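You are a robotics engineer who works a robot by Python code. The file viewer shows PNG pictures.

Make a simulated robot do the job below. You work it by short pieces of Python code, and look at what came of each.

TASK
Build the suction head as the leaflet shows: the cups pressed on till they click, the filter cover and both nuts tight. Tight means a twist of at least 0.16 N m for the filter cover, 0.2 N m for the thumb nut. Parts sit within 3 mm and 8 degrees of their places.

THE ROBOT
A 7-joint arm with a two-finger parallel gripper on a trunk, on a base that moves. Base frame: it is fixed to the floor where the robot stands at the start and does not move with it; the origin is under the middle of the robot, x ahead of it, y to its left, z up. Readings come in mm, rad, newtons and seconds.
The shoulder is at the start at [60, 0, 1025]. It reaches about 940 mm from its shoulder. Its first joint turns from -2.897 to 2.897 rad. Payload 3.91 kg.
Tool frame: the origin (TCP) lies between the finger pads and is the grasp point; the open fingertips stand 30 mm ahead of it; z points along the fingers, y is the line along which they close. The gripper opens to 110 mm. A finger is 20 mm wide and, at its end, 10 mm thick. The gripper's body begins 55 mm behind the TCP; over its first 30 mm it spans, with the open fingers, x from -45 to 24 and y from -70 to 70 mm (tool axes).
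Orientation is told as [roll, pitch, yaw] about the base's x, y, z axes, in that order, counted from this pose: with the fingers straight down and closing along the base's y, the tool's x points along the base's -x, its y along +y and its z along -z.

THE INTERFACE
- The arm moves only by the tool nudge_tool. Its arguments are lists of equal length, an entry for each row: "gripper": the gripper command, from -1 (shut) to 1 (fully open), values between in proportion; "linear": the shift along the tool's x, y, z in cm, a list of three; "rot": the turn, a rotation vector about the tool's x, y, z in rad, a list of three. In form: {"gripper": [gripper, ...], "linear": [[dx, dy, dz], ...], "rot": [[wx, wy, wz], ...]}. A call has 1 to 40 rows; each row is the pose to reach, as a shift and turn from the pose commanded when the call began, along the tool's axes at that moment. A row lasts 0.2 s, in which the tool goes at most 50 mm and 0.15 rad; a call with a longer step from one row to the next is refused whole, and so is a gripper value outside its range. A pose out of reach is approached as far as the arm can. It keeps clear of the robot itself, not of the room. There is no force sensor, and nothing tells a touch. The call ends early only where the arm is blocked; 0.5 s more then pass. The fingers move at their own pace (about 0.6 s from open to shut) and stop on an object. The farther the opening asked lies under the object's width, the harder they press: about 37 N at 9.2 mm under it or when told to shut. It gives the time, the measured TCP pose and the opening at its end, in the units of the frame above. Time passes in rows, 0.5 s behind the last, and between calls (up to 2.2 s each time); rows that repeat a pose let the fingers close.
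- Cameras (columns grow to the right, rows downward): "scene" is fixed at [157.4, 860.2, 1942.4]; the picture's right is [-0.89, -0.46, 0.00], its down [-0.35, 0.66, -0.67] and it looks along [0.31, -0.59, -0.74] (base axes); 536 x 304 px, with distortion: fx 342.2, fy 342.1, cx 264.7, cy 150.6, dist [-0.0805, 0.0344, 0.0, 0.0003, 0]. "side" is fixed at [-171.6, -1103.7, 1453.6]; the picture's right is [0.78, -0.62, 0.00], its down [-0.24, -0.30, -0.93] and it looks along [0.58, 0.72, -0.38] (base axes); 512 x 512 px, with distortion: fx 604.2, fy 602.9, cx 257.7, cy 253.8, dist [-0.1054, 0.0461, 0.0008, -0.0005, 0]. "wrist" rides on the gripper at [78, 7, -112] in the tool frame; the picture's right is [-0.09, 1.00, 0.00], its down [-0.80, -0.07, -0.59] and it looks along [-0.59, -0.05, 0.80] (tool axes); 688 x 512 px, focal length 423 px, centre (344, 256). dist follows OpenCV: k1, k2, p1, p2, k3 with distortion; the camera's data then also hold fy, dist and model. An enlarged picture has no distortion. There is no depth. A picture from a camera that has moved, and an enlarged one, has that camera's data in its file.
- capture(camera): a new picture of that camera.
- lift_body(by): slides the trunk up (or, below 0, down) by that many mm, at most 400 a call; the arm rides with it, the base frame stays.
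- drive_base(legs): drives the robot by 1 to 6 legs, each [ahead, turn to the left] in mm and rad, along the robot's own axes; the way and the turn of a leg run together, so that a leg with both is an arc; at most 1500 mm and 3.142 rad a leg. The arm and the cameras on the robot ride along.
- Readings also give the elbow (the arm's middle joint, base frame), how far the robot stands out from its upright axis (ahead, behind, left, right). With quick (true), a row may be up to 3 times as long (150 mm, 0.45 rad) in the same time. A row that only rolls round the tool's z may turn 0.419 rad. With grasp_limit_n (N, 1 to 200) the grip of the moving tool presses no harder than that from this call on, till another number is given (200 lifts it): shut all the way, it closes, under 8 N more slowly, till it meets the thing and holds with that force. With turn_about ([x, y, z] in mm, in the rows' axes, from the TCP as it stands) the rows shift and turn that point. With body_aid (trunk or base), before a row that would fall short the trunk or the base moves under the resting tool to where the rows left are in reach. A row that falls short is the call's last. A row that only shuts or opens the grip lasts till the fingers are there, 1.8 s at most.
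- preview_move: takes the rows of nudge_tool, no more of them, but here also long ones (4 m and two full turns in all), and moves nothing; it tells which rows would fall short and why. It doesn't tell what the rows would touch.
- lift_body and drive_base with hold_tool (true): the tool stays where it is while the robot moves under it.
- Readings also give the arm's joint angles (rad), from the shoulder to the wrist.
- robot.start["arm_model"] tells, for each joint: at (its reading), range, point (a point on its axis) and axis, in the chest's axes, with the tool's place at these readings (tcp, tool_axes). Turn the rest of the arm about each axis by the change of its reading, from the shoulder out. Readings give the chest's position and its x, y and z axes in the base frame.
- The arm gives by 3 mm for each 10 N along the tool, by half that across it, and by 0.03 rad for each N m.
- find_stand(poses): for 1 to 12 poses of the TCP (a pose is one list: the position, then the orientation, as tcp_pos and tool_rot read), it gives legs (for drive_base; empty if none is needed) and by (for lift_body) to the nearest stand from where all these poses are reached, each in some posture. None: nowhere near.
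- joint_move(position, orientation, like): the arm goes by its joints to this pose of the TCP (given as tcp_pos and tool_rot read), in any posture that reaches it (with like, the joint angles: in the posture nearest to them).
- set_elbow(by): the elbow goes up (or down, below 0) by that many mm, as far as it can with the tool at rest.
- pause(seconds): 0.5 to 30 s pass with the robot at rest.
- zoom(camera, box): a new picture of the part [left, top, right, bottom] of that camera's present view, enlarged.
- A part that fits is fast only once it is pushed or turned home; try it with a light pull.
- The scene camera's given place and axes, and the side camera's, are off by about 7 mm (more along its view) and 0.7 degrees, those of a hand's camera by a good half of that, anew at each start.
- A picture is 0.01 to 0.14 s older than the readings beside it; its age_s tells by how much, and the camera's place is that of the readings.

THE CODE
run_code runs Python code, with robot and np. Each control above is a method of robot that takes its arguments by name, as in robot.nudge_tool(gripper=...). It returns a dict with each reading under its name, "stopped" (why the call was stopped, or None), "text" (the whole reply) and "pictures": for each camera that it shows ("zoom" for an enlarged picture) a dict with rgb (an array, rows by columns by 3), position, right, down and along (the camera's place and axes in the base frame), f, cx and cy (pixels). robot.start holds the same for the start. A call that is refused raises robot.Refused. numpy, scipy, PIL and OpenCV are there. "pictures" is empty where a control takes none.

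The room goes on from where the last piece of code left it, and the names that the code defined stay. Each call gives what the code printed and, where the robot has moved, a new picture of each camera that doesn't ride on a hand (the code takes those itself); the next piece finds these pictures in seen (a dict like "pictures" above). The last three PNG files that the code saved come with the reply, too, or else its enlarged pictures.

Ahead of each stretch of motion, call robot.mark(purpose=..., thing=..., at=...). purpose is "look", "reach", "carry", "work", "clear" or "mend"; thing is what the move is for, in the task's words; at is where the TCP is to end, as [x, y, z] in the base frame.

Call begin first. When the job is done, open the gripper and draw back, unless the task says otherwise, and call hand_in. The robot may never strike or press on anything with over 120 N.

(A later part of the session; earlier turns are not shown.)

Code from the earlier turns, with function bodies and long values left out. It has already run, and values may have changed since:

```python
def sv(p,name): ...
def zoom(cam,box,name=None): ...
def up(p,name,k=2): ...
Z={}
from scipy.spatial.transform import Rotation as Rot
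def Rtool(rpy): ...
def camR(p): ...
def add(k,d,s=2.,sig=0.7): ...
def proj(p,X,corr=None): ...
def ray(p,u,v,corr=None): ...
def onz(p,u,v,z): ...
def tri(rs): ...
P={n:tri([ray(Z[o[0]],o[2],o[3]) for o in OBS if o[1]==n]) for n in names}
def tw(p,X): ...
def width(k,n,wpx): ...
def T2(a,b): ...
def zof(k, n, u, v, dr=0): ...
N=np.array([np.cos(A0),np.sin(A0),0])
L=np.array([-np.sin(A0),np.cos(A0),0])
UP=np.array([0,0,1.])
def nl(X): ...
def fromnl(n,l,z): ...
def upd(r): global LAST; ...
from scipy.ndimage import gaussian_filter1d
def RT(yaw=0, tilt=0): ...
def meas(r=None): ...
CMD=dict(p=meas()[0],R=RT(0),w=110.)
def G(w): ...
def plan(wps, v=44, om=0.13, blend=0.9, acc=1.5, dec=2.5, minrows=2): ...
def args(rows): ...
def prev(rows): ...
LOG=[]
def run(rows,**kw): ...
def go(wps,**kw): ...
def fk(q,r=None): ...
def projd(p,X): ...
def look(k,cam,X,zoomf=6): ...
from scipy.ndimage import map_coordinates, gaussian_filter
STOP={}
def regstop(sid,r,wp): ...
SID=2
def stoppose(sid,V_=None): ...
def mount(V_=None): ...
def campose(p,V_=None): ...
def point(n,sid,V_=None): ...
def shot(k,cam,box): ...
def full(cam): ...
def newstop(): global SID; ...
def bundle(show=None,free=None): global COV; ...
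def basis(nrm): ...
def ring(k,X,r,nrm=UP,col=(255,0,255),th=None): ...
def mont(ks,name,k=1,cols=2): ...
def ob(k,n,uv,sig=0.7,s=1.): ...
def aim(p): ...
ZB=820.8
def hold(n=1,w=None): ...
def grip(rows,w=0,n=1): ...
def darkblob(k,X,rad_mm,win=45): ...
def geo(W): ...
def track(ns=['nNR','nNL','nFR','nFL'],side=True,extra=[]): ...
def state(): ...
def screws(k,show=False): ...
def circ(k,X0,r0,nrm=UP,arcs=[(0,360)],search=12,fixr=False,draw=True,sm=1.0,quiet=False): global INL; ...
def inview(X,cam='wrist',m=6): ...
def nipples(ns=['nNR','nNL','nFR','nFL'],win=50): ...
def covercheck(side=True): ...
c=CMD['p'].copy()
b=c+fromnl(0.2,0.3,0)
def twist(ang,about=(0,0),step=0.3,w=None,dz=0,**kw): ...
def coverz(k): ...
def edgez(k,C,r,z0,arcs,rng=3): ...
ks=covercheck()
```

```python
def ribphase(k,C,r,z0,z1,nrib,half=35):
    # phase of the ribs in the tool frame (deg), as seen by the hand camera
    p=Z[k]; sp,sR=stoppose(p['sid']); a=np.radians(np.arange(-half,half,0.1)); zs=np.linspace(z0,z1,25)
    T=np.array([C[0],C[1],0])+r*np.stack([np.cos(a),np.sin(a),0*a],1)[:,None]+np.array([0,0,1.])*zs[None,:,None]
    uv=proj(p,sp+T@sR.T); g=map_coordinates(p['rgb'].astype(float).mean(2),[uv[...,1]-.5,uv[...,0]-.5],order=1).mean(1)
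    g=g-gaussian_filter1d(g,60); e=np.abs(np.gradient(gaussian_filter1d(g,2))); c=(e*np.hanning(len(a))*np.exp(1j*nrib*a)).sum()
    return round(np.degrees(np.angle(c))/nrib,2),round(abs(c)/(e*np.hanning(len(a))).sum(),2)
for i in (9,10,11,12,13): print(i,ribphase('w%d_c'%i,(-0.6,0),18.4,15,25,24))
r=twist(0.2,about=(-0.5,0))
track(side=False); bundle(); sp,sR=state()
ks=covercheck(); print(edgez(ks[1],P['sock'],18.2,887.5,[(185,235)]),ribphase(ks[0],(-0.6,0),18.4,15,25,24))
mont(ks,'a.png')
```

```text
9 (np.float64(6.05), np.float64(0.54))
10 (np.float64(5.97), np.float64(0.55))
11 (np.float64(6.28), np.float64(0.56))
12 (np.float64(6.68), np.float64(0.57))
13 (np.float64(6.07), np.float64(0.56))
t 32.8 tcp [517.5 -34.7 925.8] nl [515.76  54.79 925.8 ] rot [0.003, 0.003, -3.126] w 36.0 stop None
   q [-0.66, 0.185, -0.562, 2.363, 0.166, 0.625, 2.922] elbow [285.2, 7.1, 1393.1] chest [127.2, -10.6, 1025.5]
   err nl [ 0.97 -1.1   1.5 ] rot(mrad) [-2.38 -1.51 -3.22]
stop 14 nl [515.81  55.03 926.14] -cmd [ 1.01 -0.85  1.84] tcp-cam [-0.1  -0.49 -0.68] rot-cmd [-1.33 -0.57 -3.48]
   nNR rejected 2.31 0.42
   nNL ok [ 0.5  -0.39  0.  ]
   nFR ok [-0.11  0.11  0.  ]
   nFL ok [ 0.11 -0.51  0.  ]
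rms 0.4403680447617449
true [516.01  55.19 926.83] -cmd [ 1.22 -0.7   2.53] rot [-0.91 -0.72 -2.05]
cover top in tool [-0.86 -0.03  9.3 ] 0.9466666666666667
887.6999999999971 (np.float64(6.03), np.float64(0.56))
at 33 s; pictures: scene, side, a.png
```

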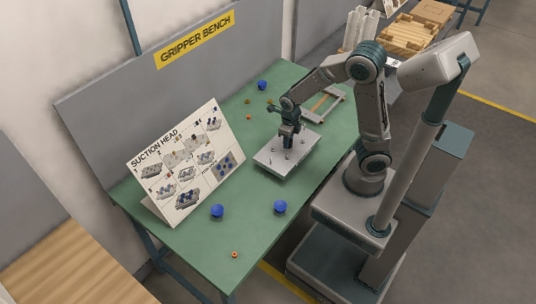

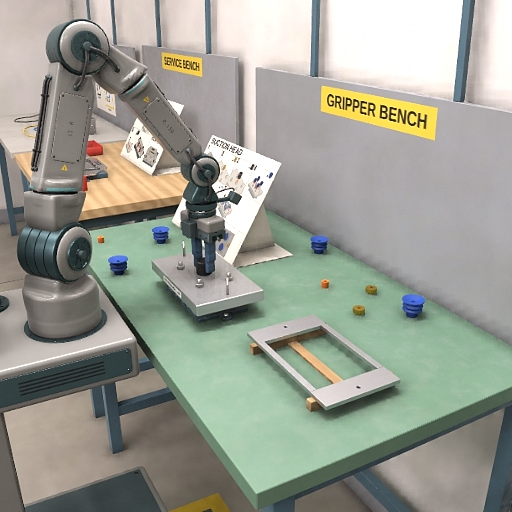

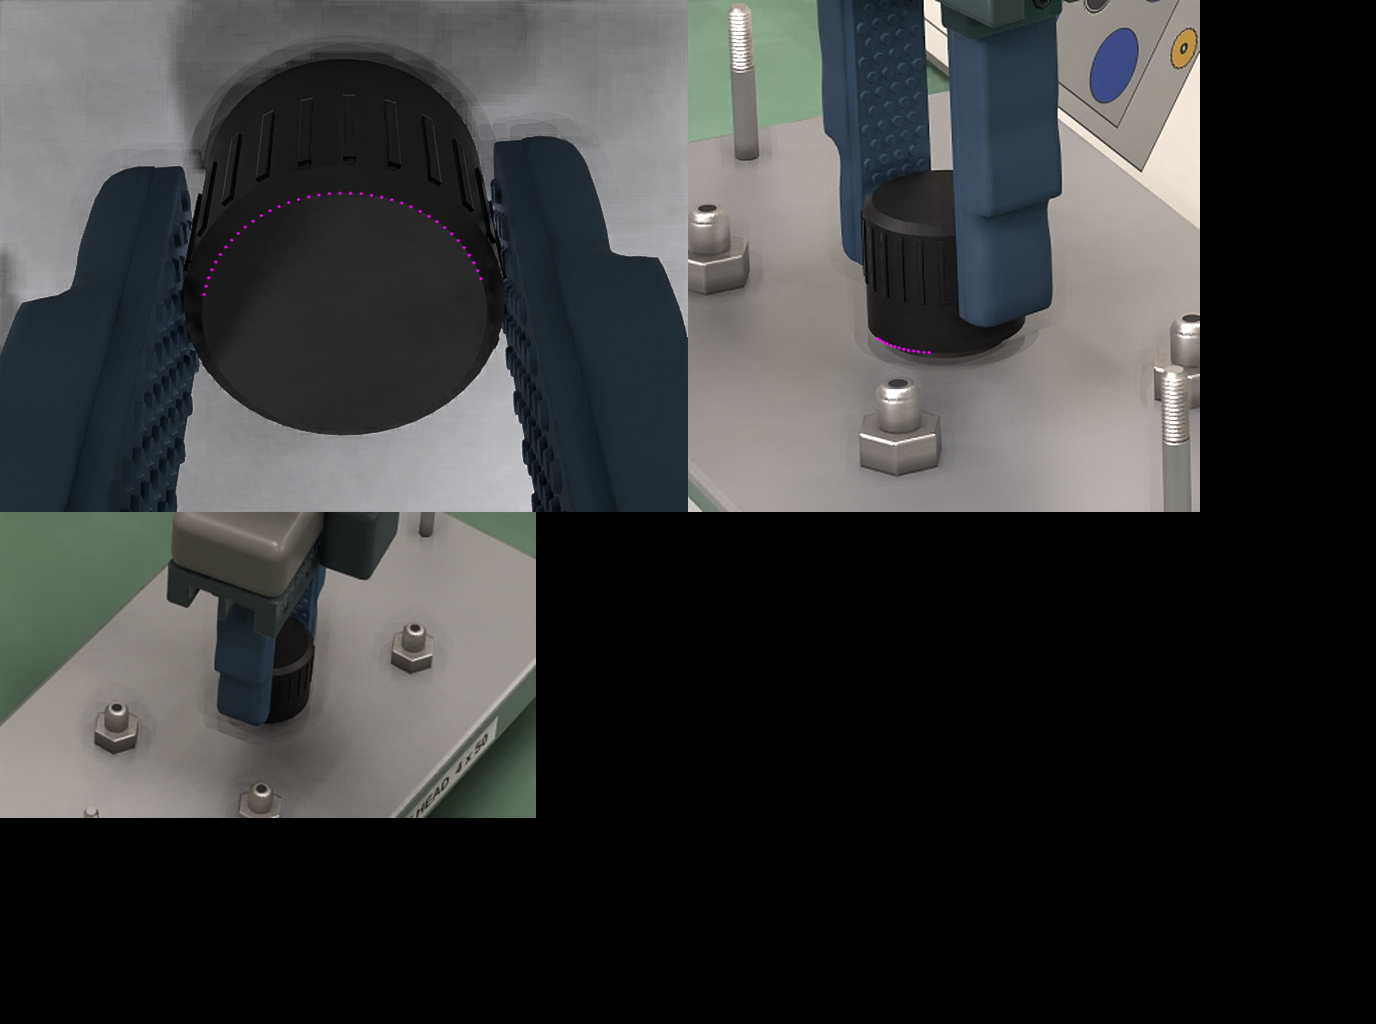

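```python
def rewind(ang,wopen,**kw):
    # open, wind back (anticlockwise), shut
    n=int(np.ceil(ang/0.40+1.0)); u=(np.arange(n*50)+.5)/50; vel=np.minimum(1,np.minimum(u/0.8,(n-u)/1.2)); s=np.cumsum(vel)[49::50]; s/=s[-1]
    rot=[[0,0,0.]]+[[0,0,float(-ang*x)] for x in s]+[[0,0,float(-ang)]]
    r=robot.nudge_tool(gripper=[G(wopen)]*(n+1)+[-1],linear=[[0,0,0]]*(n+2),rot=rot,**kw)
    CMD['R']=CMD['R']@Rot.from_rotvec([0,0,-ang]).as_matrix(); CMD['w']=0
    upd(r); p,R=meas(); print('   err nl',nl(p-CMD['p']),'rot(mrad)',1000*nl(Rot.from_matrix(R@CMD['R'].T).as_rotvec()))
    if r['stopped']: print(r['text'])
    return r
r=rewind(5.8,46)
track(side=False); bundle(); sp,sR=state()
ks=covercheck(); print(edgez(ks[1],P['sock'],18.2,887.5,[(185,235)]),ribphase(ks[0],(-0.0,0),18.4,13,23,24))
mont(ks,'a.png')
```

```text
t 37.7 tcp [516.  -32.7 924.1] nl [513.94  56.5  924.1 ] rot [0.0, -0.002, 2.678] w 35.9 stop None
   q [0.169, 0.173, 0.328, 2.365, -0.094, 0.616, -2.621] elbow [282.7, -44.0, 1389.6] chest [127.6, -11.1, 1025.5]
   err nl [-0.86  0.61 -0.2 ] rot(mrad) [0.57 3.92 0.79]
stop 15 nl [514.66  55.91 924.53] -cmd [-0.14  0.02  0.23] tcp-cam [-1.44  1.18 -0.85] rot-cmd [0.94 4.45 0.91]
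   nNR ok [-0.74  0.51  0.  ]
   nNL rejected 2.07 0.43
   nFR ok [-0.57  0.43  0.  ]
   nFL ok [-0.47  0.7   0.  ]
rms 0.4376945326978876
true [515.05  55.43 924.24] -cmd [ 0.26 -0.46 -0.06] rot [0.95 4.54 1.67]
cover top in tool [-1.19 -0.15  9.3 ] 0.68
887.749999999997 (np.float64(-6.39), np.float64(0.57))
at 38 s; pictures: scene, side, a.png
```

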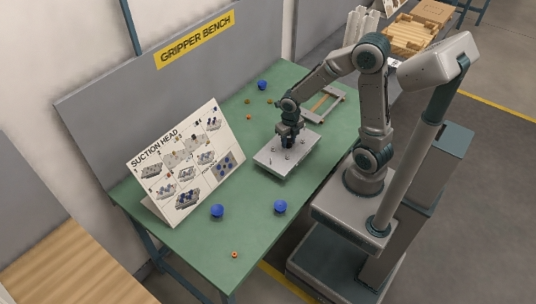

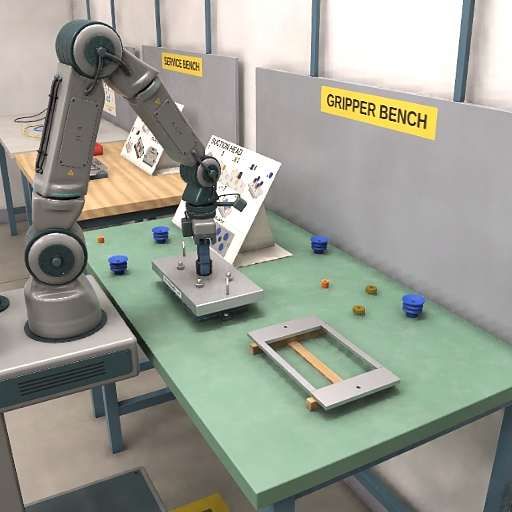

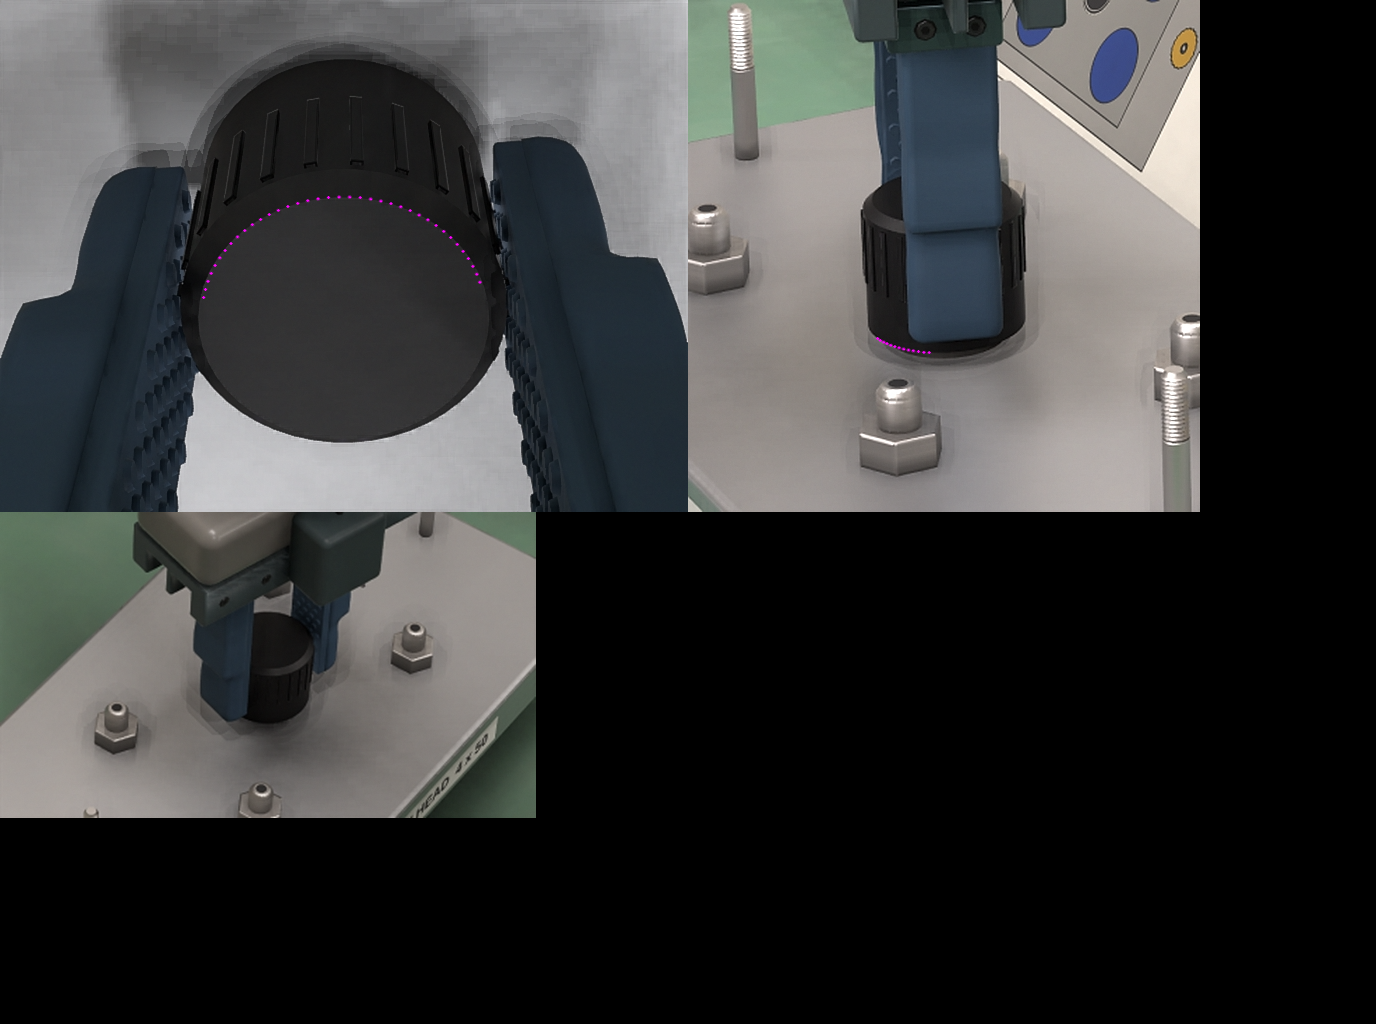

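```python
def axis_in_tool(C):
    sp,sR=stoppose(SID); d=sR.T@(np.array([C[0],C[1],sp[2]-25])-sp); return d[:2]
def covercheck():
    sp,sR=stoppose(SID); k='w%d_c'%SID; look(k,'wrist',sp-[0,0,22],3)
    k2='s%d_c'%SID; look(k2,'side',P['sock']+[0,0,10],10)
    z=edgez(k2,P['sock'],18.2,886.5,[(185,235),(280,310)]); top=sp[2]-(z+30.2); A=axis_in_tool(P['sock'])
    print('cover bottom z %.2f'%z,'axis',A,'ribs',ribphase(k,A,18.4,top+6,top+16,24))
    return [k,k2]
covercheck()
A=axis_in_tool(P['sock'])
r=twist(2.9,about=(round(A[0],1),0))
track(side=False); bundle(); sp,sR=state()
mont(covercheck(),'a.png')
```

```text
cover bottom z 887.80 axis [ 0.8  -0.01] ribs (np.float64(-6.05), np.float64(0.57))
t 40.3 tcp [518.2 -34.  922.8] nl [516.33  55.6  922.8 ] rot [0.0, 0.0, -0.229] w 35.9 stop None
   q [-0.206, 0.168, -0.075, 2.363, 0.023, 0.611, 0.169] elbow [287.2, -22.9, 1393.6] chest [127.5, -10.8, 1025.5]
   err nl [-0.03 -0.02 -1.5 ] rot(mrad) [ 0.01  2.   -6.21]
stop 16 nl [516.18  55.36 923.61] -cmd [-0.18 -0.26 -0.69] tcp-cam [ 0.31  0.49 -1.62] rot-cmd [-1.18  0.09 -7.14]
   nNR ok [-0.38  0.18  0.  ]
   nNL ok [-0.36  0.21  0.  ]
   nFR rejected 2.07 0.37
   nFL ok [-0.3  0.2  0. ]
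rms 0.43391626451177073
true [516.52  55.18 923.56] -cmd [ 0.16 -0.43 -0.74] rot [-1.36  0.29 -6.98]
cover bottom z 887.15 axis [0.84 0.05] ribs (np.float64(-6.17), np.float64(0.56))
at 40 s; pictures: scene, side, a.png
```

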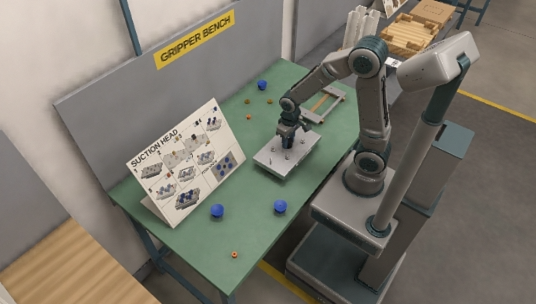

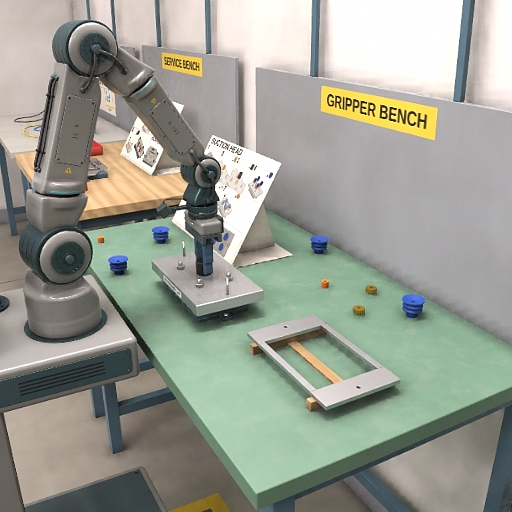

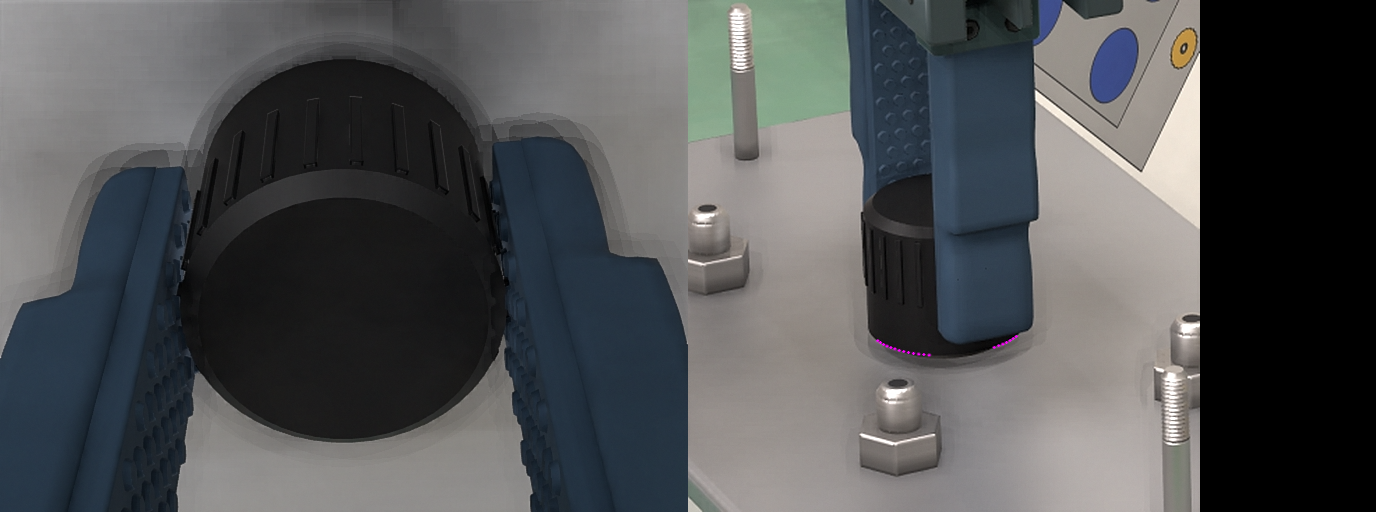

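```python
r=twist(2.9,about=(0.8,0))
track(side=False); bundle(); sp,sR=state()
mont(covercheck(),'a.png')
```

```text
t 42.8 tcp [517.4 -33.2 923.2] nl [515.4   56.25 923.2 ] rot [-0.003, -0.004, -3.128] w 35.9 stop None
   q [-0.654, 0.194, -0.562, 2.367, 0.183, 0.621, 2.904] elbow [286.3, 7.6, 1390.4] chest [126.7, -11.1, 1024.4]
   err nl [ 0.63  0.74 -1.1 ] rot(mrad) [ 2.2   6.49 -5.22]
stop 17 nl [515.14  55.25 922.91] -cmd [ 0.37 -0.26 -1.39] tcp-cam [0.52 2.   0.59] rot-cmd [ 2.61  5.76 -5.72]
   nNR rejected 2.09 0.48
   nNL ok [0.21 0.33 0.  ]
   nFR ok [-0.06  0.13  0.  ]
   nFL ok [0.24 0.15 0.  ]
rms 0.4315257179228115
true [515.06  55.01 922.88] -cmd [ 0.28 -0.49 -1.43] rot [ 3.14  5.61 -3.66]
cover bottom z 886.50 axis [ 0.79 -0.02] ribs (np.float64(-6.0), np.float64(0.56))
at 43 s; pictures: scene, side, a.png
```

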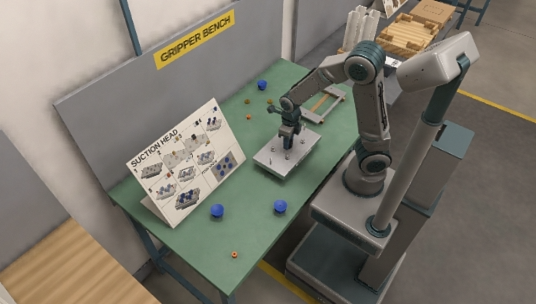

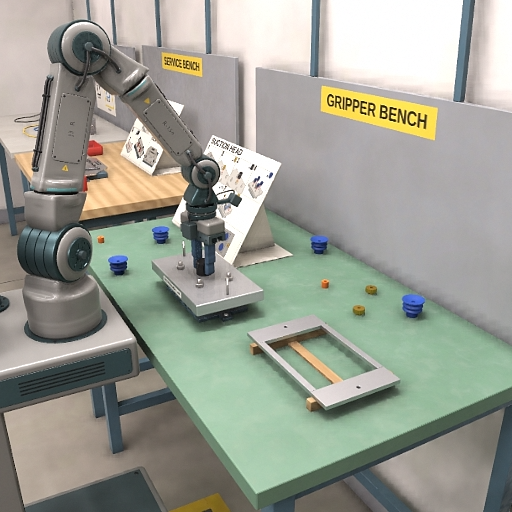

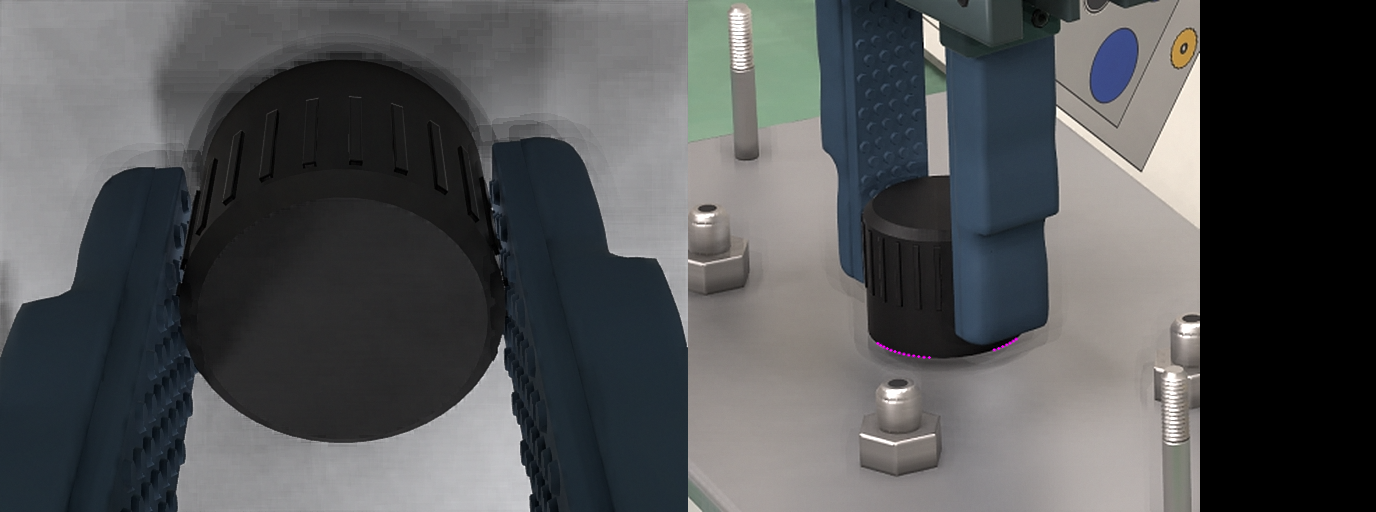

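```python
r=rewind(5.8,46)
track(side=False); bundle(); sp,sR=state(); covercheck()
A=axis_in_tool(P['sock'])
r=twist(2.9,about=(round(A[0],1),0))
track(side=False); bundle(); sp,sR=state()
mont(covercheck(),'a.png')
```

```text
t 47.8 tcp [516.9 -33.8 925.2] nl [515.01  55.57 925.2 ] rot [-0.002, -0.002, 2.679] w 35.4 stop None
   q [0.162, 0.168, 0.316, 2.365, -0.082, 0.618, -2.637] elbow [283.5, -42.3, 1393.2] chest [126.8, -11.1, 1024.4]
   err nl [0.24 0.07 0.9 ] rot(mrad) [2.49 3.34 1.79]
stop 18 nl [515.36  55.86 924.62] -cmd [0.59 0.36 0.32] tcp-cam [-0.7  -0.58  1.16] rot-cmd [4.65 2.96 1.45]
   nNR ok [0.37 0.6  0.  ]
   nNL rejected 2.16 0.44
   nFR ok [0.26 0.62 0.  ]
   nFL ok [0.21 0.46 0.  ]
rms 0.4280464252670499
true [515.19  55.34 924.8 ] -cmd [ 0.42 -0.16  0.5 ] rot [4.47 2.99 1.15]
cover bottom z 886.45 axis [ 0.61 -0.02] ribs (np.float64(-2.2), np.float64(0.57))
t 50.4 tcp [518.2 -33.9 925.2] nl [516.31  55.7  925.2 ] rot [-0.002, 0.002, -0.227] w 35.4 stop None
   q [-0.209, 0.166, -0.079, 2.361, 0.021, 0.616, 0.171] elbow [285.8, -20.3, 1391.6] chest [126.6, -11.2, 1024.4]
   err nl [0.36 0.39 0.9 ] rot(mrad) [-1.89  4.1  -4.21]
stop 19 nl [516.11  55.39 924.5 ] -cmd [0.16 0.08 0.19] tcp-cam [0.4  0.62 1.41] rot-cmd [-2.56  2.68 -5.32]
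   nNR ok [-0.38  0.06  0.  ]
   nNL ok [0.03 0.39 0.  ]
   nFR rejected 2.29 0.47
   nFL ok [0.23 0.13 0.  ]
rms 0.4252215606205256
true [516.38  55.29 924.15] -cmd [ 0.43 -0.01 -0.16] rot [-3.26  2.46 -2.47]
cover bottom z 885.80 axis [0.63 0.06] ribs (np.float64(-2.12), np.float64(0.56))
at 50 s; pictures: scene, side, a.png
```

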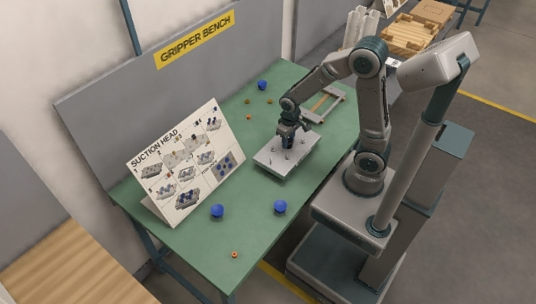

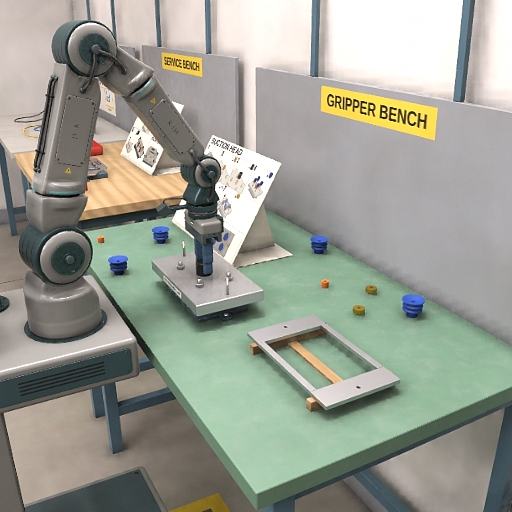

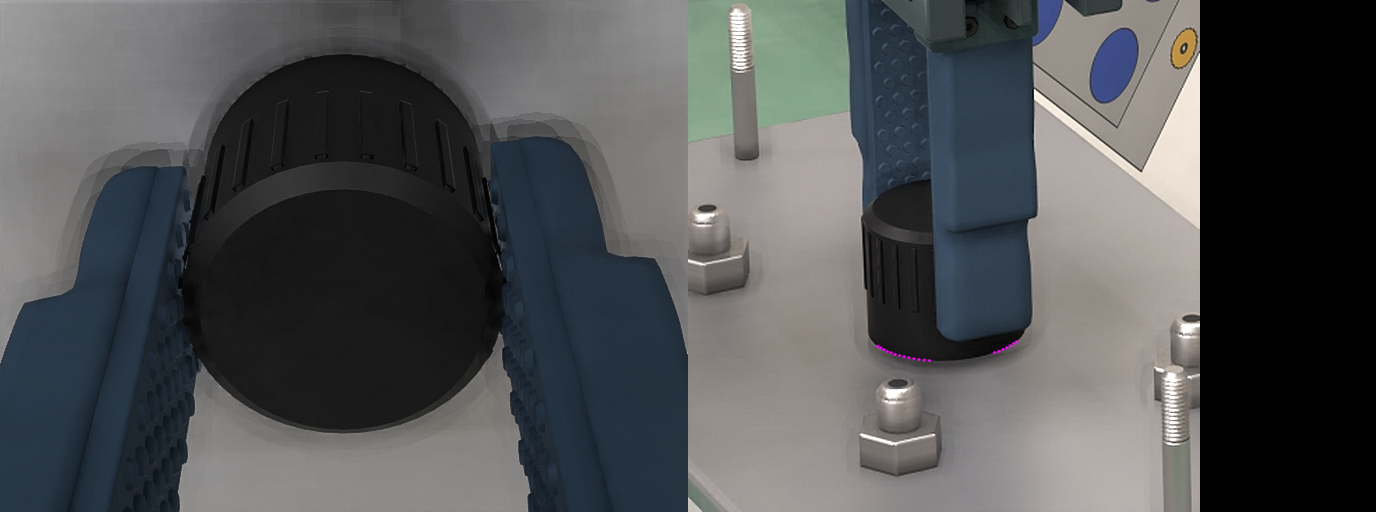

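```python
r=twist(2.9,about=(0.6,0))
track(side=False); bundle(); sp,sR=state()
mont(covercheck(),'a.png')
```

```text
t 52.9 tcp [516.8 -34.5 922.7] nl [515.04  54.87 922.7 ] rot [-0.004, -0.002, -3.123] w 35.4 stop None
   q [-0.67, 0.194, -0.579, 2.365, 0.187, 0.623, 2.896] elbow [289.0, 11.1, 1390.1] chest [126.7, -11.2, 1024.3]
   err nl [ 0.28 -0.35 -1.6 ] rot(mrad) [ 3.55  4.72 -0.21]
stop 20 nl [514.94  55.19 923.34] -cmd [ 0.18 -0.03 -0.96] tcp-cam [ 0.19 -0.65 -1.28] rot-cmd [4.46 5.43 0.15]
   nNR rejected 2.19 0.48
   nNL ok [-0.21  0.16  0.  ]
   nFR ok [-0.32  0.18  0.  ]
   nFL ok [-0.2   0.04  0.  ]
rms 0.4222933182152436
true [515.22  55.06 923.45] -cmd [ 0.45 -0.16 -0.85] rot [4.37 4.81 1.08]
cover bottom z 885.10 axis [ 0.6  -0.03] ribs (np.float64(-1.97), np.float64(0.57))
at 53 s; pictures: scene, side, a.png
```

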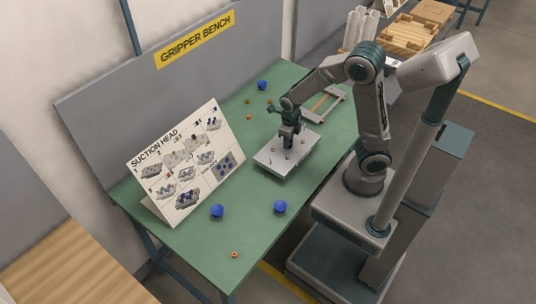

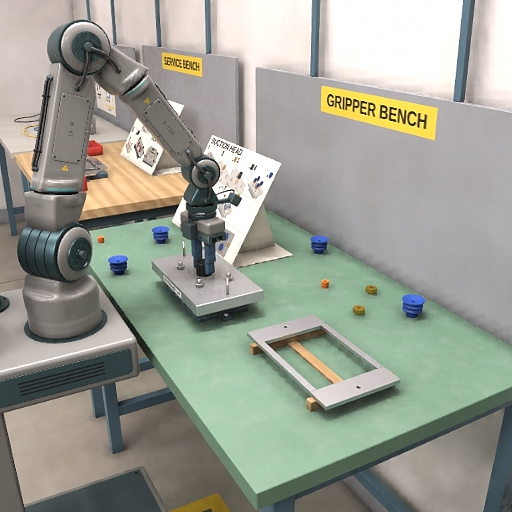

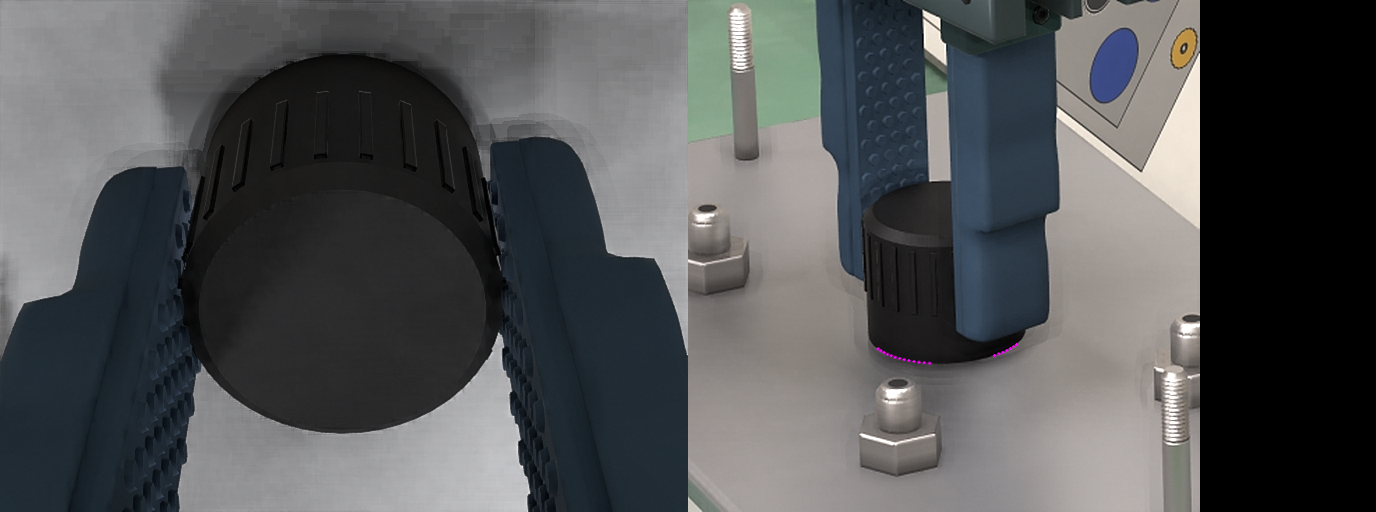

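```python
r=rewind(4.7,46)
track(side=False); bundle(); sp,sR=state(); covercheck()
A=axis_in_tool(P['sock'])
r=twist(1.9,about=(round(A[0],1),0),step=0.22)
track(side=False); bundle(); sp,sR=state()
mont(covercheck(),'a.png')
```

```text
t 57.2 tcp [516.9 -35.2 924.4] nl [515.25  54.19 924.4 ] rot [-0.004, -0.002, 1.577] w 35.6 stop None
   q [-0.003, 0.161, 0.141, 2.367, -0.035, 0.613, -1.581] elbow [285.7, -37.0, 1390.7] chest [126.9, -11.4, 1024.3]
   err nl [ 0.49 -1.03  0.1 ] rot(mrad) [ 2.68 -1.58 -0.21]
stop 21 nl [515.46  54.77 924.62] -cmd [ 0.7  -0.45  0.32] tcp-cam [-0.41 -1.16 -0.44] rot-cmd [ 3.01 -1.36  1.25]
   nNR ok [-0.16 -0.49  0.  ]
   nNL rejected 2.44 0.42
   nFR ok [-0.12 -0.41  0.  ]
   nFL rejected 2.02 0.41
rms 0.419806228179423
true [515.64  55.2  924.56] -cmd [ 0.88 -0.02  0.26] rot [ 3.05 -1.22  0.38]
cover bottom z 885.05 axis [-0.01 -0.  ] ribs (np.float64(-2.62), np.float64(0.55))
t 59.6 tcp [515.9 -33.  924. ] nl [513.89  56.19 924.  ] rot [-0.001, -0.001, -0.316] w 36.0 stop None
   q [-0.237, 0.161, -0.108, 2.368, 0.03, 0.613, 0.248] elbow [284.4, -19.7, 1397.2] chest [126.6, -11.1, 1024.3]
   err nl [-0.87  0.97 -0.3 ] rot(mrad) [-1.14  1.16  6.79]
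stop 22 nl [514.1   55.81 924.13] -cmd [-0.66  0.59 -0.17] tcp-cam [-0.42  0.77 -0.26] rot-cmd [-1.01 -0.03  6.29]
   nNR ok [-0.68  0.5   0.  ]
   nNL ok [-0.45  0.31  0.  ]
   nFR rejected 2.01 0.47
   nFL ok [-0.47  0.19  0.  ]
rms 0.418213290921876
true [514.58  55.55 924.3 ] -cmd [-0.18  0.33 -0.  ] rot [-1.84  0.51  7.91]
cover bottom z 884.75 axis [-1.1  -0.05] ribs (np.float64(-2.24), np.float64(0.57))
at 60 s; pictures: scene, side, a.png
```

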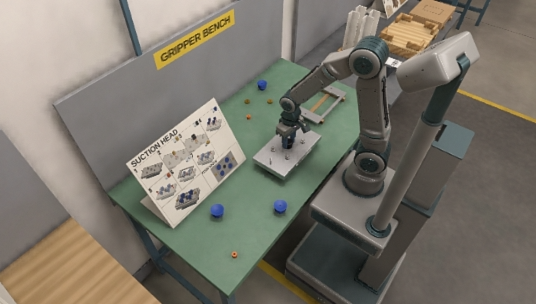

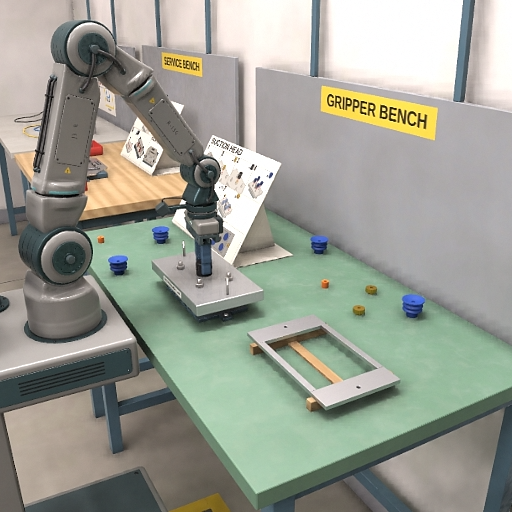

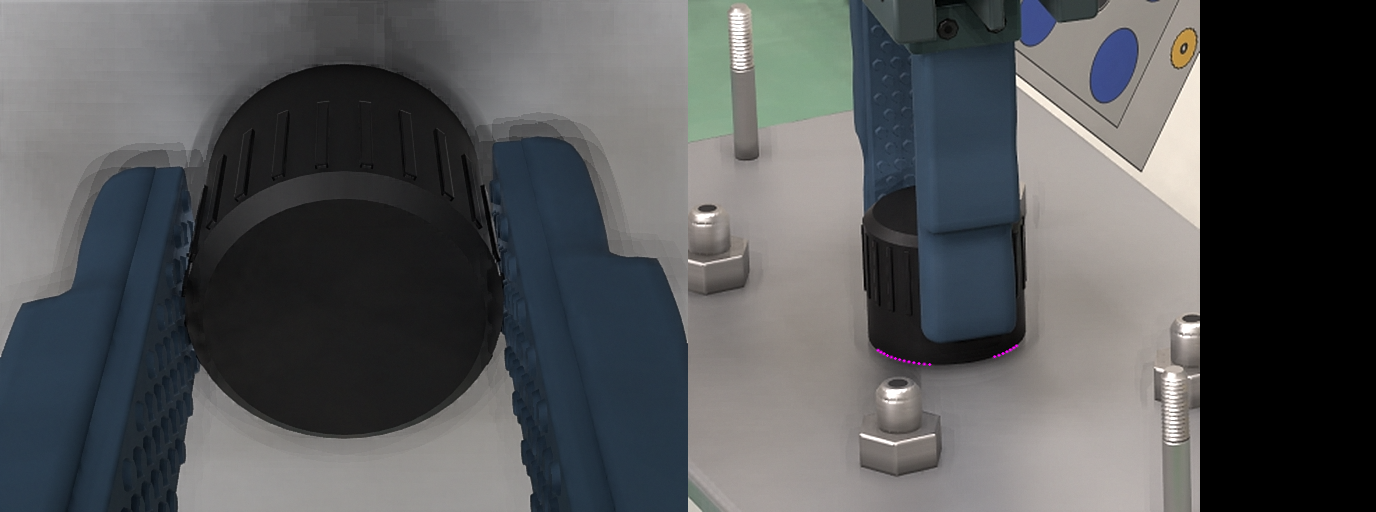

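```python
r=twist(0.13,about=(-0.5,0),step=0.08,grasp_limit_n=20)
track(side=False); bundle(); sp,sR=state()
mont(covercheck(),'a.png')
a=Z['s%d_c'%(SID-1)]; b=Z['s%d_c'%SID]
mont(['s%d_c'%(SID-1),'s%d_c'%SID],'b.png',1.4)
```

```text
t 60.4 tcp [518.4 -33.4 924.5] nl [516.42  56.23 924.5 ] rot [0.004, 0.001, -0.441] w 36.3 stop None
   q [-0.25, 0.162, -0.124, 2.365, 0.042, 0.616, 0.36] elbow [283.9, -21.1, 1394.4] chest [126.6, -11.2, 1024.3]
   err nl [1.65 0.94 0.2 ] rot(mrad) [ 4.11  1.88 11.79]
stop 23 nl [515.69  56.15 924.46] -cmd [0.91 0.87 0.16] tcp-cam [1.47 0.15 0.08] rot-cmd [ 3.35  1.31 11.3 ]
   nNR ok [0.29 0.98 0.  ]
   nNL ok [0.52 1.   0.  ]
   nFR rejected 2.24 0.41
   nFL ok [0.6  0.88 0.  ]
rms 0.4161035959600801
true [515.33  55.29 924.39] -cmd [0.55 0.01 0.09] rot [ 2.7   1.55 12.91]
cover bottom z 884.75 axis [-0.37  0.08] ribs (np.float64(5.4), np.float64(0.56))
at 60 s; pictures: scene, side, a.png, b.png
```

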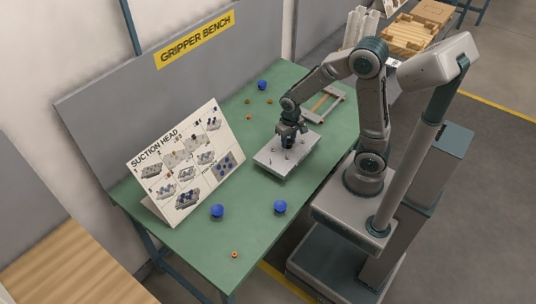

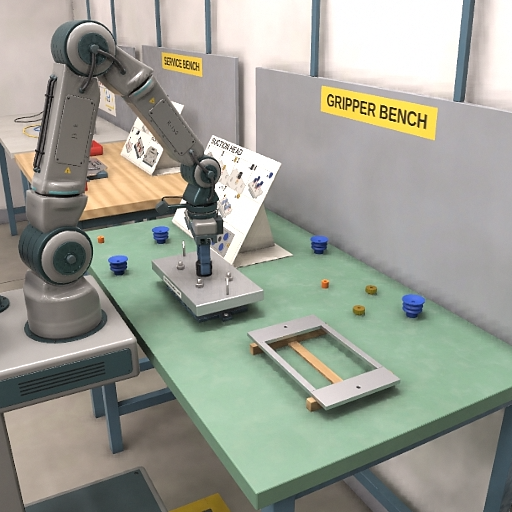

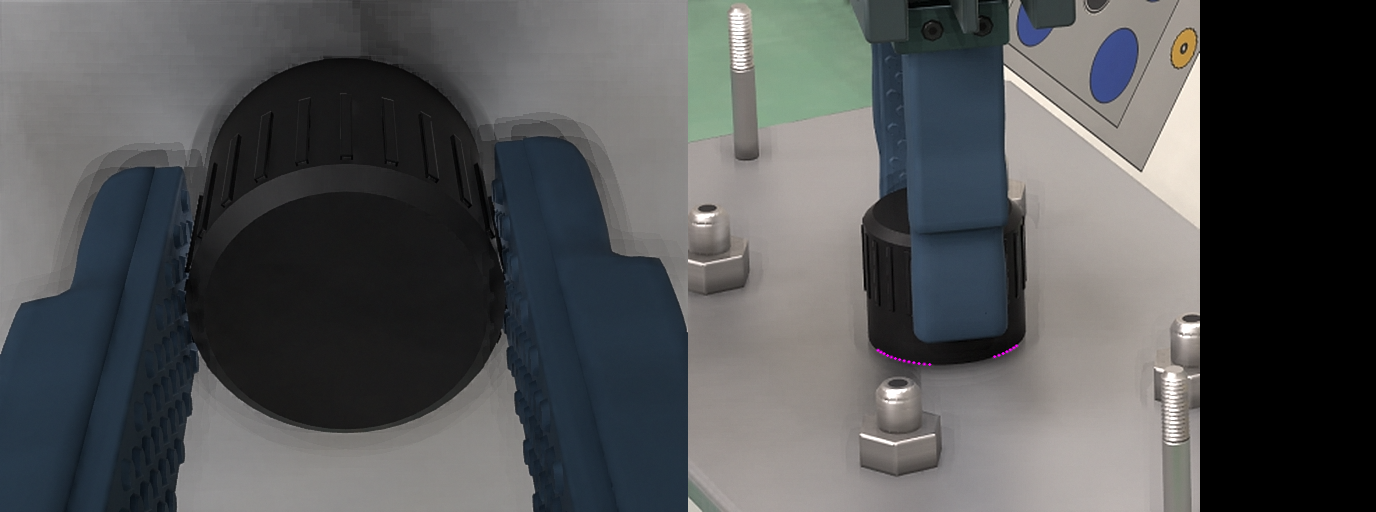

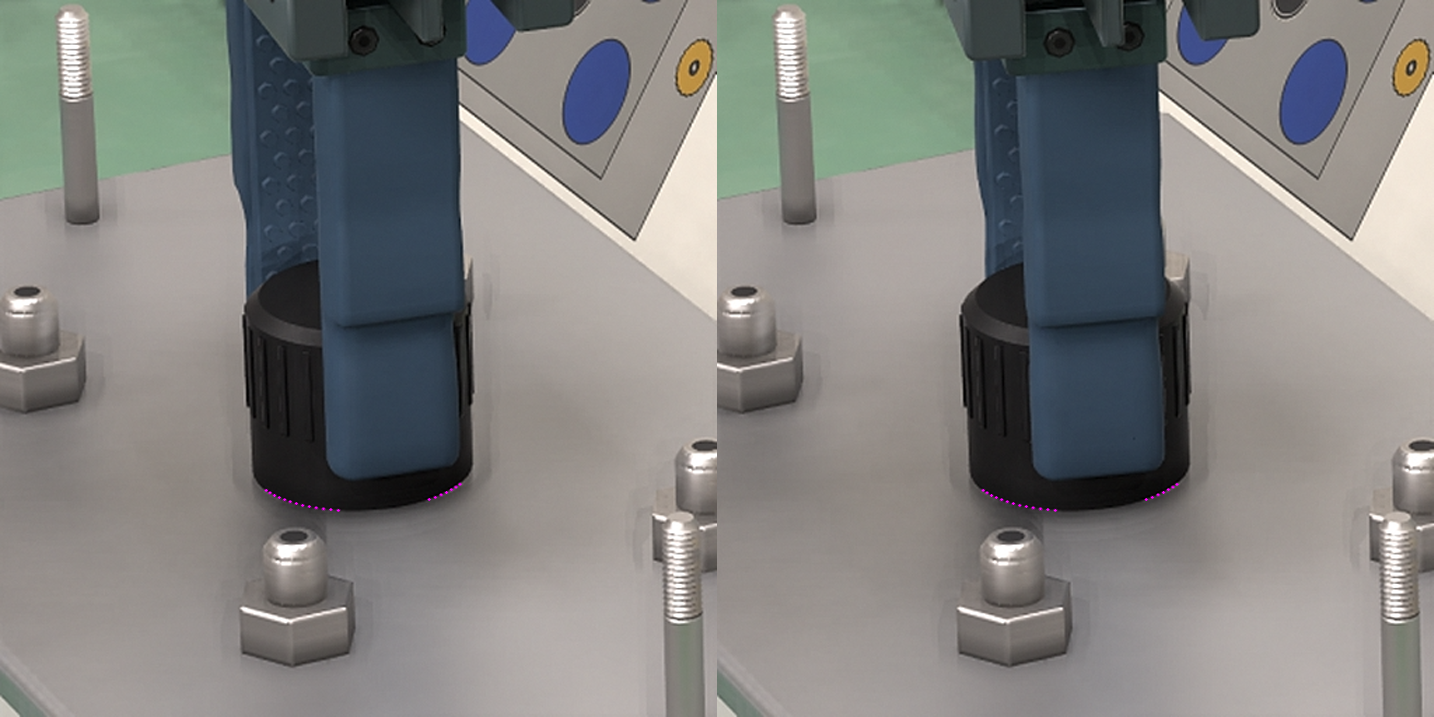

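```python
for n in ['cupR','cupL1','cupL2','cupB']: print(n,nl(P[n]))
P['cupB']=onz(Z['s_parts'],139.5/2,105/2,P['cupR'][2])
look('sx_R','side',P['cupR']-[0,0,18],10);look('sx_L1','side',P['cupL1']-[0,0,18],10);look('sx_B','side',P['cupB']-[0,0,18],10);look('sx_L2','side',P['cupL2']-[0,0,18],10)
look('cx_L1','scene',P['cupL1'],10);look('cx_L2','scene',P['cupL2'],10)
for k,n in [('sx_R','cupR'),('sx_L1','cupL1'),('sx_B','cupB'),('cx_L1','cupL1'),('cx_L2','cupL2')]:
    circ(k,P[n],25,arcs=[(0,360)],search=4)
mont(['sx_R','sx_L1','sx_B','sx_L2'],'a.png',1.3); mont(['cx_L1','cx_L2'],'b.png',1.3)
print('board foot',nl(onz(Z['s_parts'],0,20/2,ZB)),nl(onz(Z['s_parts'],1024/2,588/2,ZB)))
for nm,a,b in [('leaf TL',('s_all',428,279,2),('c_all',325,410,2.5)),('leaf TR',('s_all',561,331,2),('c_all',540,253,2.5)),('leaf BL',('s_all',349,441,2),('c_all',441,565,2.5))]: print(nm,nl(T2(a,b)[0]))
print('leaf BR',nl(onz(Z['c_all'],619/2.5,398/2.5,825)),'foot',nl(onz(Z['s_leaf'],757/2,770/2,ZB+2)))
```

```text
cupR [ 883.67 -242.63  859.74]
cupL1 [552.63 452.56 859.73]
cupL2 [380.09 295.48 859.74]
cupB [909.17 165.46 859.63]
sx_R circle nl [ 884.27 -241.95  859.74] r 25.00 uv 262.2 181.2 inliers 0.98
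sx_L1 circle nl [553.12 453.83 859.73] r 24.95 uv 252.3 197.8 inliers 0.96
sx_B circle nl [909.99 166.92 859.74] r 24.95 uv 256.3 194.3 inliers 0.98
cx_L1 circle nl [553.12 452.33 859.73] r 24.99 uv 268.4 150.4 inliers 0.97
cx_L2 circle nl [379.93 295.14 859.74] r 25.04 uv 268.2 152.0 inliers 1.00
board foot [972.94 363.63 820.8 ] [ 973.44 -240.24  820.8 ]
leaf TL [ 793.99  597.38 1084.19]
leaf TR [ 791.79  178.91 1086.18]
leaf BL [641.67 596.94 832.26]
leaf BR [642.1  174.82 825.  ] foot [833.73 177.65 822.8 ]
at 60 s; pictures: a.png, b.png
```

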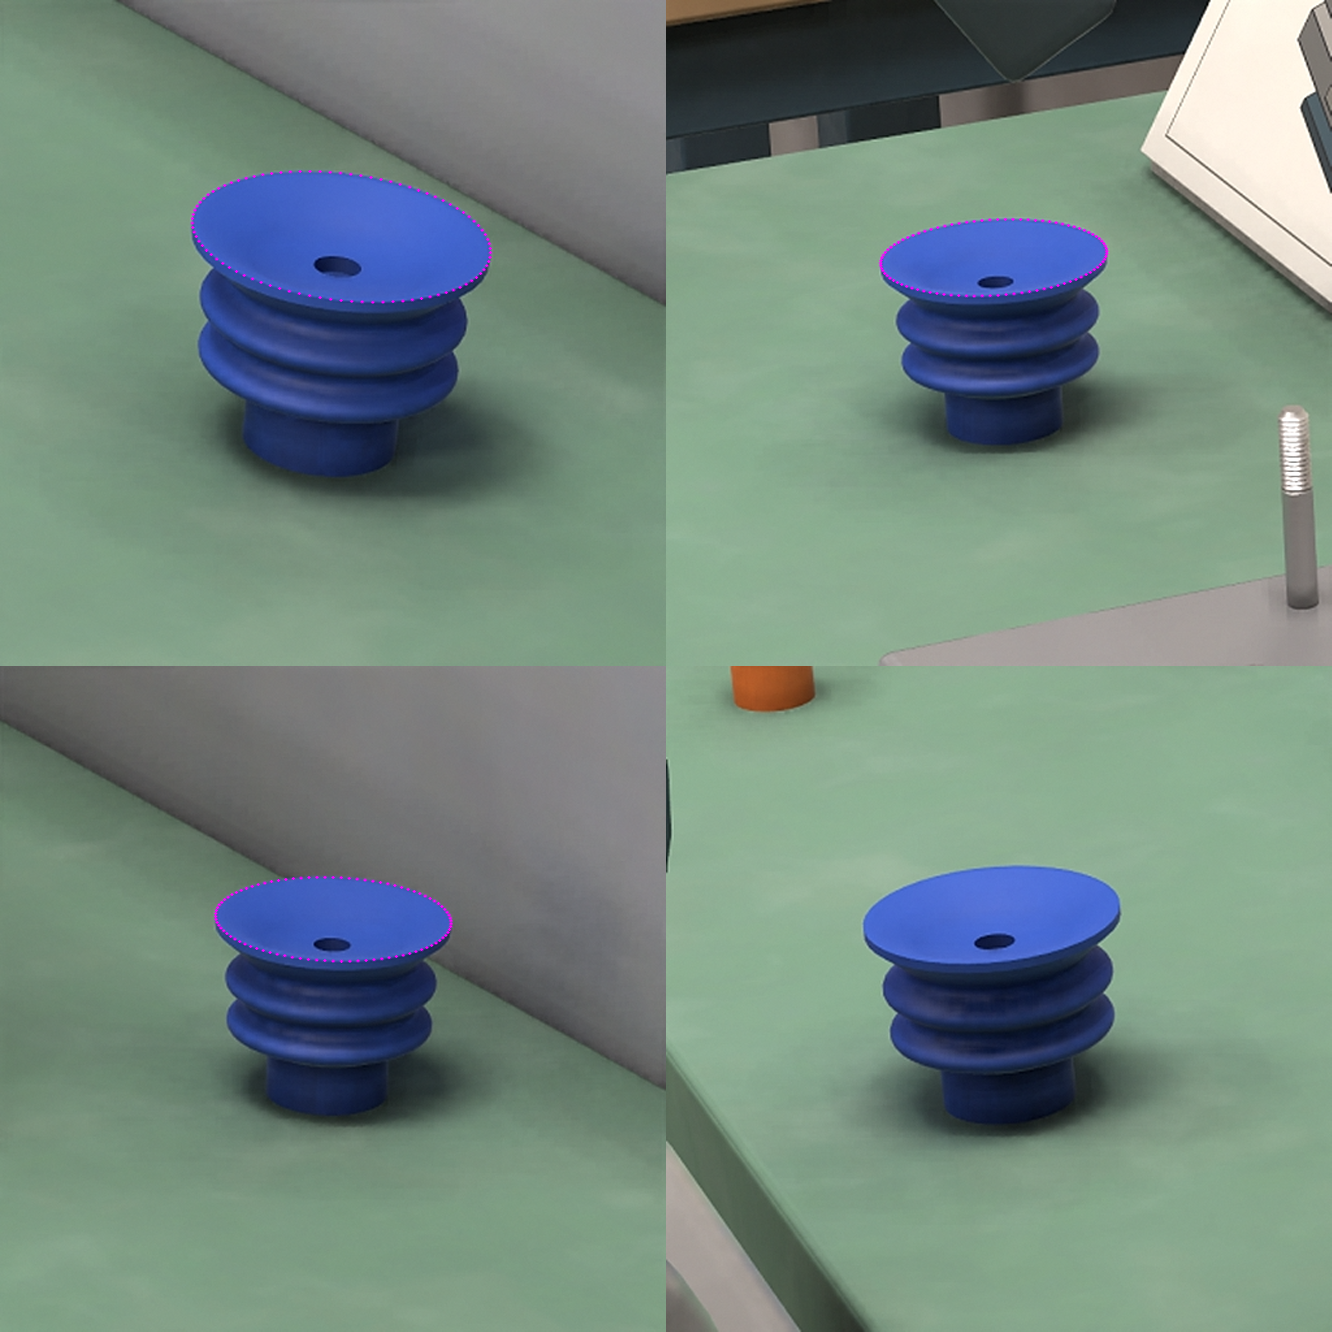

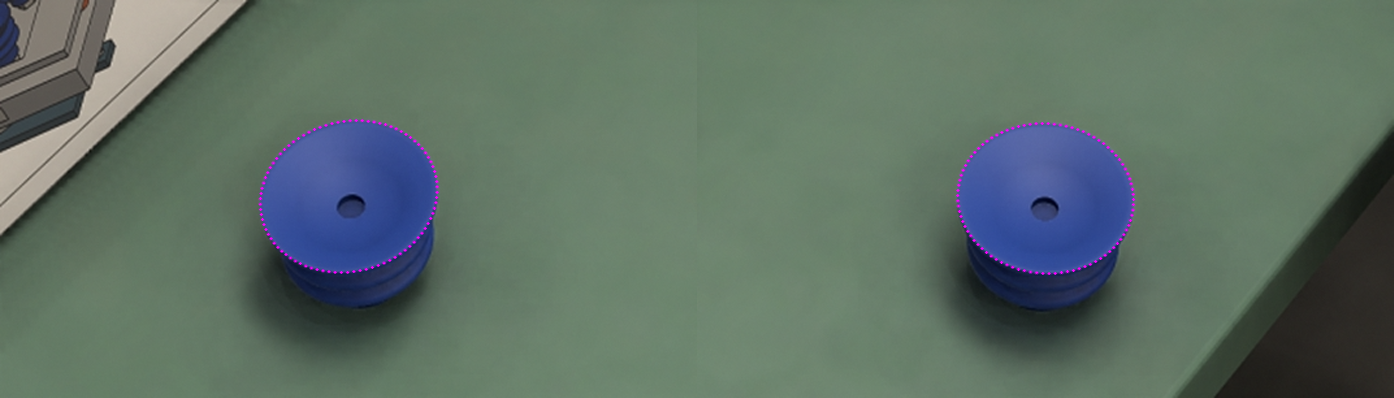

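```python
P['cupB']=fromnl(909.6,166.0,859.7)
def cuptcp(C,zb,R): return np.array([C[0],C[1],zb+29])-R[:,2]*13
Rg=RT(-0.35,np.radians(15)); tg=cuptcp(P['cupR'],ZB,Rg)
c=CMD['p'].copy()
robot.mark(purpose='clear',thing='filter cover',at=[float(c[0]),float(c[1]),985])
r=run([(c,CMD['R'],50)])
rows=plan([(c+[0,0,45],None,54,30),(fromnl(590,-10,990),RT(-0.3,0.08),60),(tg+[0,0,85]-Rg[:,2]*0+N*-35,Rg,70),(tg+[0,0,45],Rg,70,30)])
prev(rows+[(tg,Rg,70)])
robot.mark(purpose='reach',thing='cup',at=[float(x) for x in tg])
r=run(rows); newstop()
k='w%d_c'%SID; look(k,'wrist',P['cupR']-[0,0,10],2.5); k2='s%d_g'%SID; look(k2,'side',STOP[SID]['p']+[0,0,0],5); screws(k2)
X,r_,uv=circ(k,P['cupR'],25,search=12)
mont([k,k2],'a.png'); up(full('wrist'),'b.png',1.5)
```

```text
t 60.9 tcp [517.1 -35.1 923.6] nl [515.43  54.33 923.6 ] rot [0.003, -0.001, -0.455] w 50.1 stop None
   q [-0.251, 0.162, -0.127, 2.365, 0.038, 0.613, 0.375] elbow [283.9, -21.1, 1394.4] chest [126.9, -11.4, 1024.3]
   err nl [ 0.66 -0.96 -0.7 ] rot(mrad, base) [ 2.6  -0.24 -2.21]
17 rows; every row is in reach
t 64.6 tcp [ 828.3 -390.3  906.9] nl [ 883.07 -242.08  906.9 ] rot [-0.002, -0.259, -0.523] w 70.3 stop None
   q [0.253, 1.037, -0.225, 0.887, 0.229, 0.977, -0.098] elbow [494.8, -173.1, 1186.0] chest [126.7, -11.5, 1024.6]
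   err nl [ 2.56 -0.61 -0.46] rot(mrad, base) [-0.28  3.39 -0.73]
stop 24 nl [ 882.99 -241.89  907.4 ] -cmd [ 2.48 -0.42  0.04] tcp-cam [ 0.15 -0.37 -1.  ] rot-cmd [-3.07  2.48 -0.64]
w24_c circle nl [ 883.56 -243.09  859.74] r 25.38 uv 341.7 295.5 inliers 0.58
at 65 s; pictures: scene, side, a.png, b.png
```

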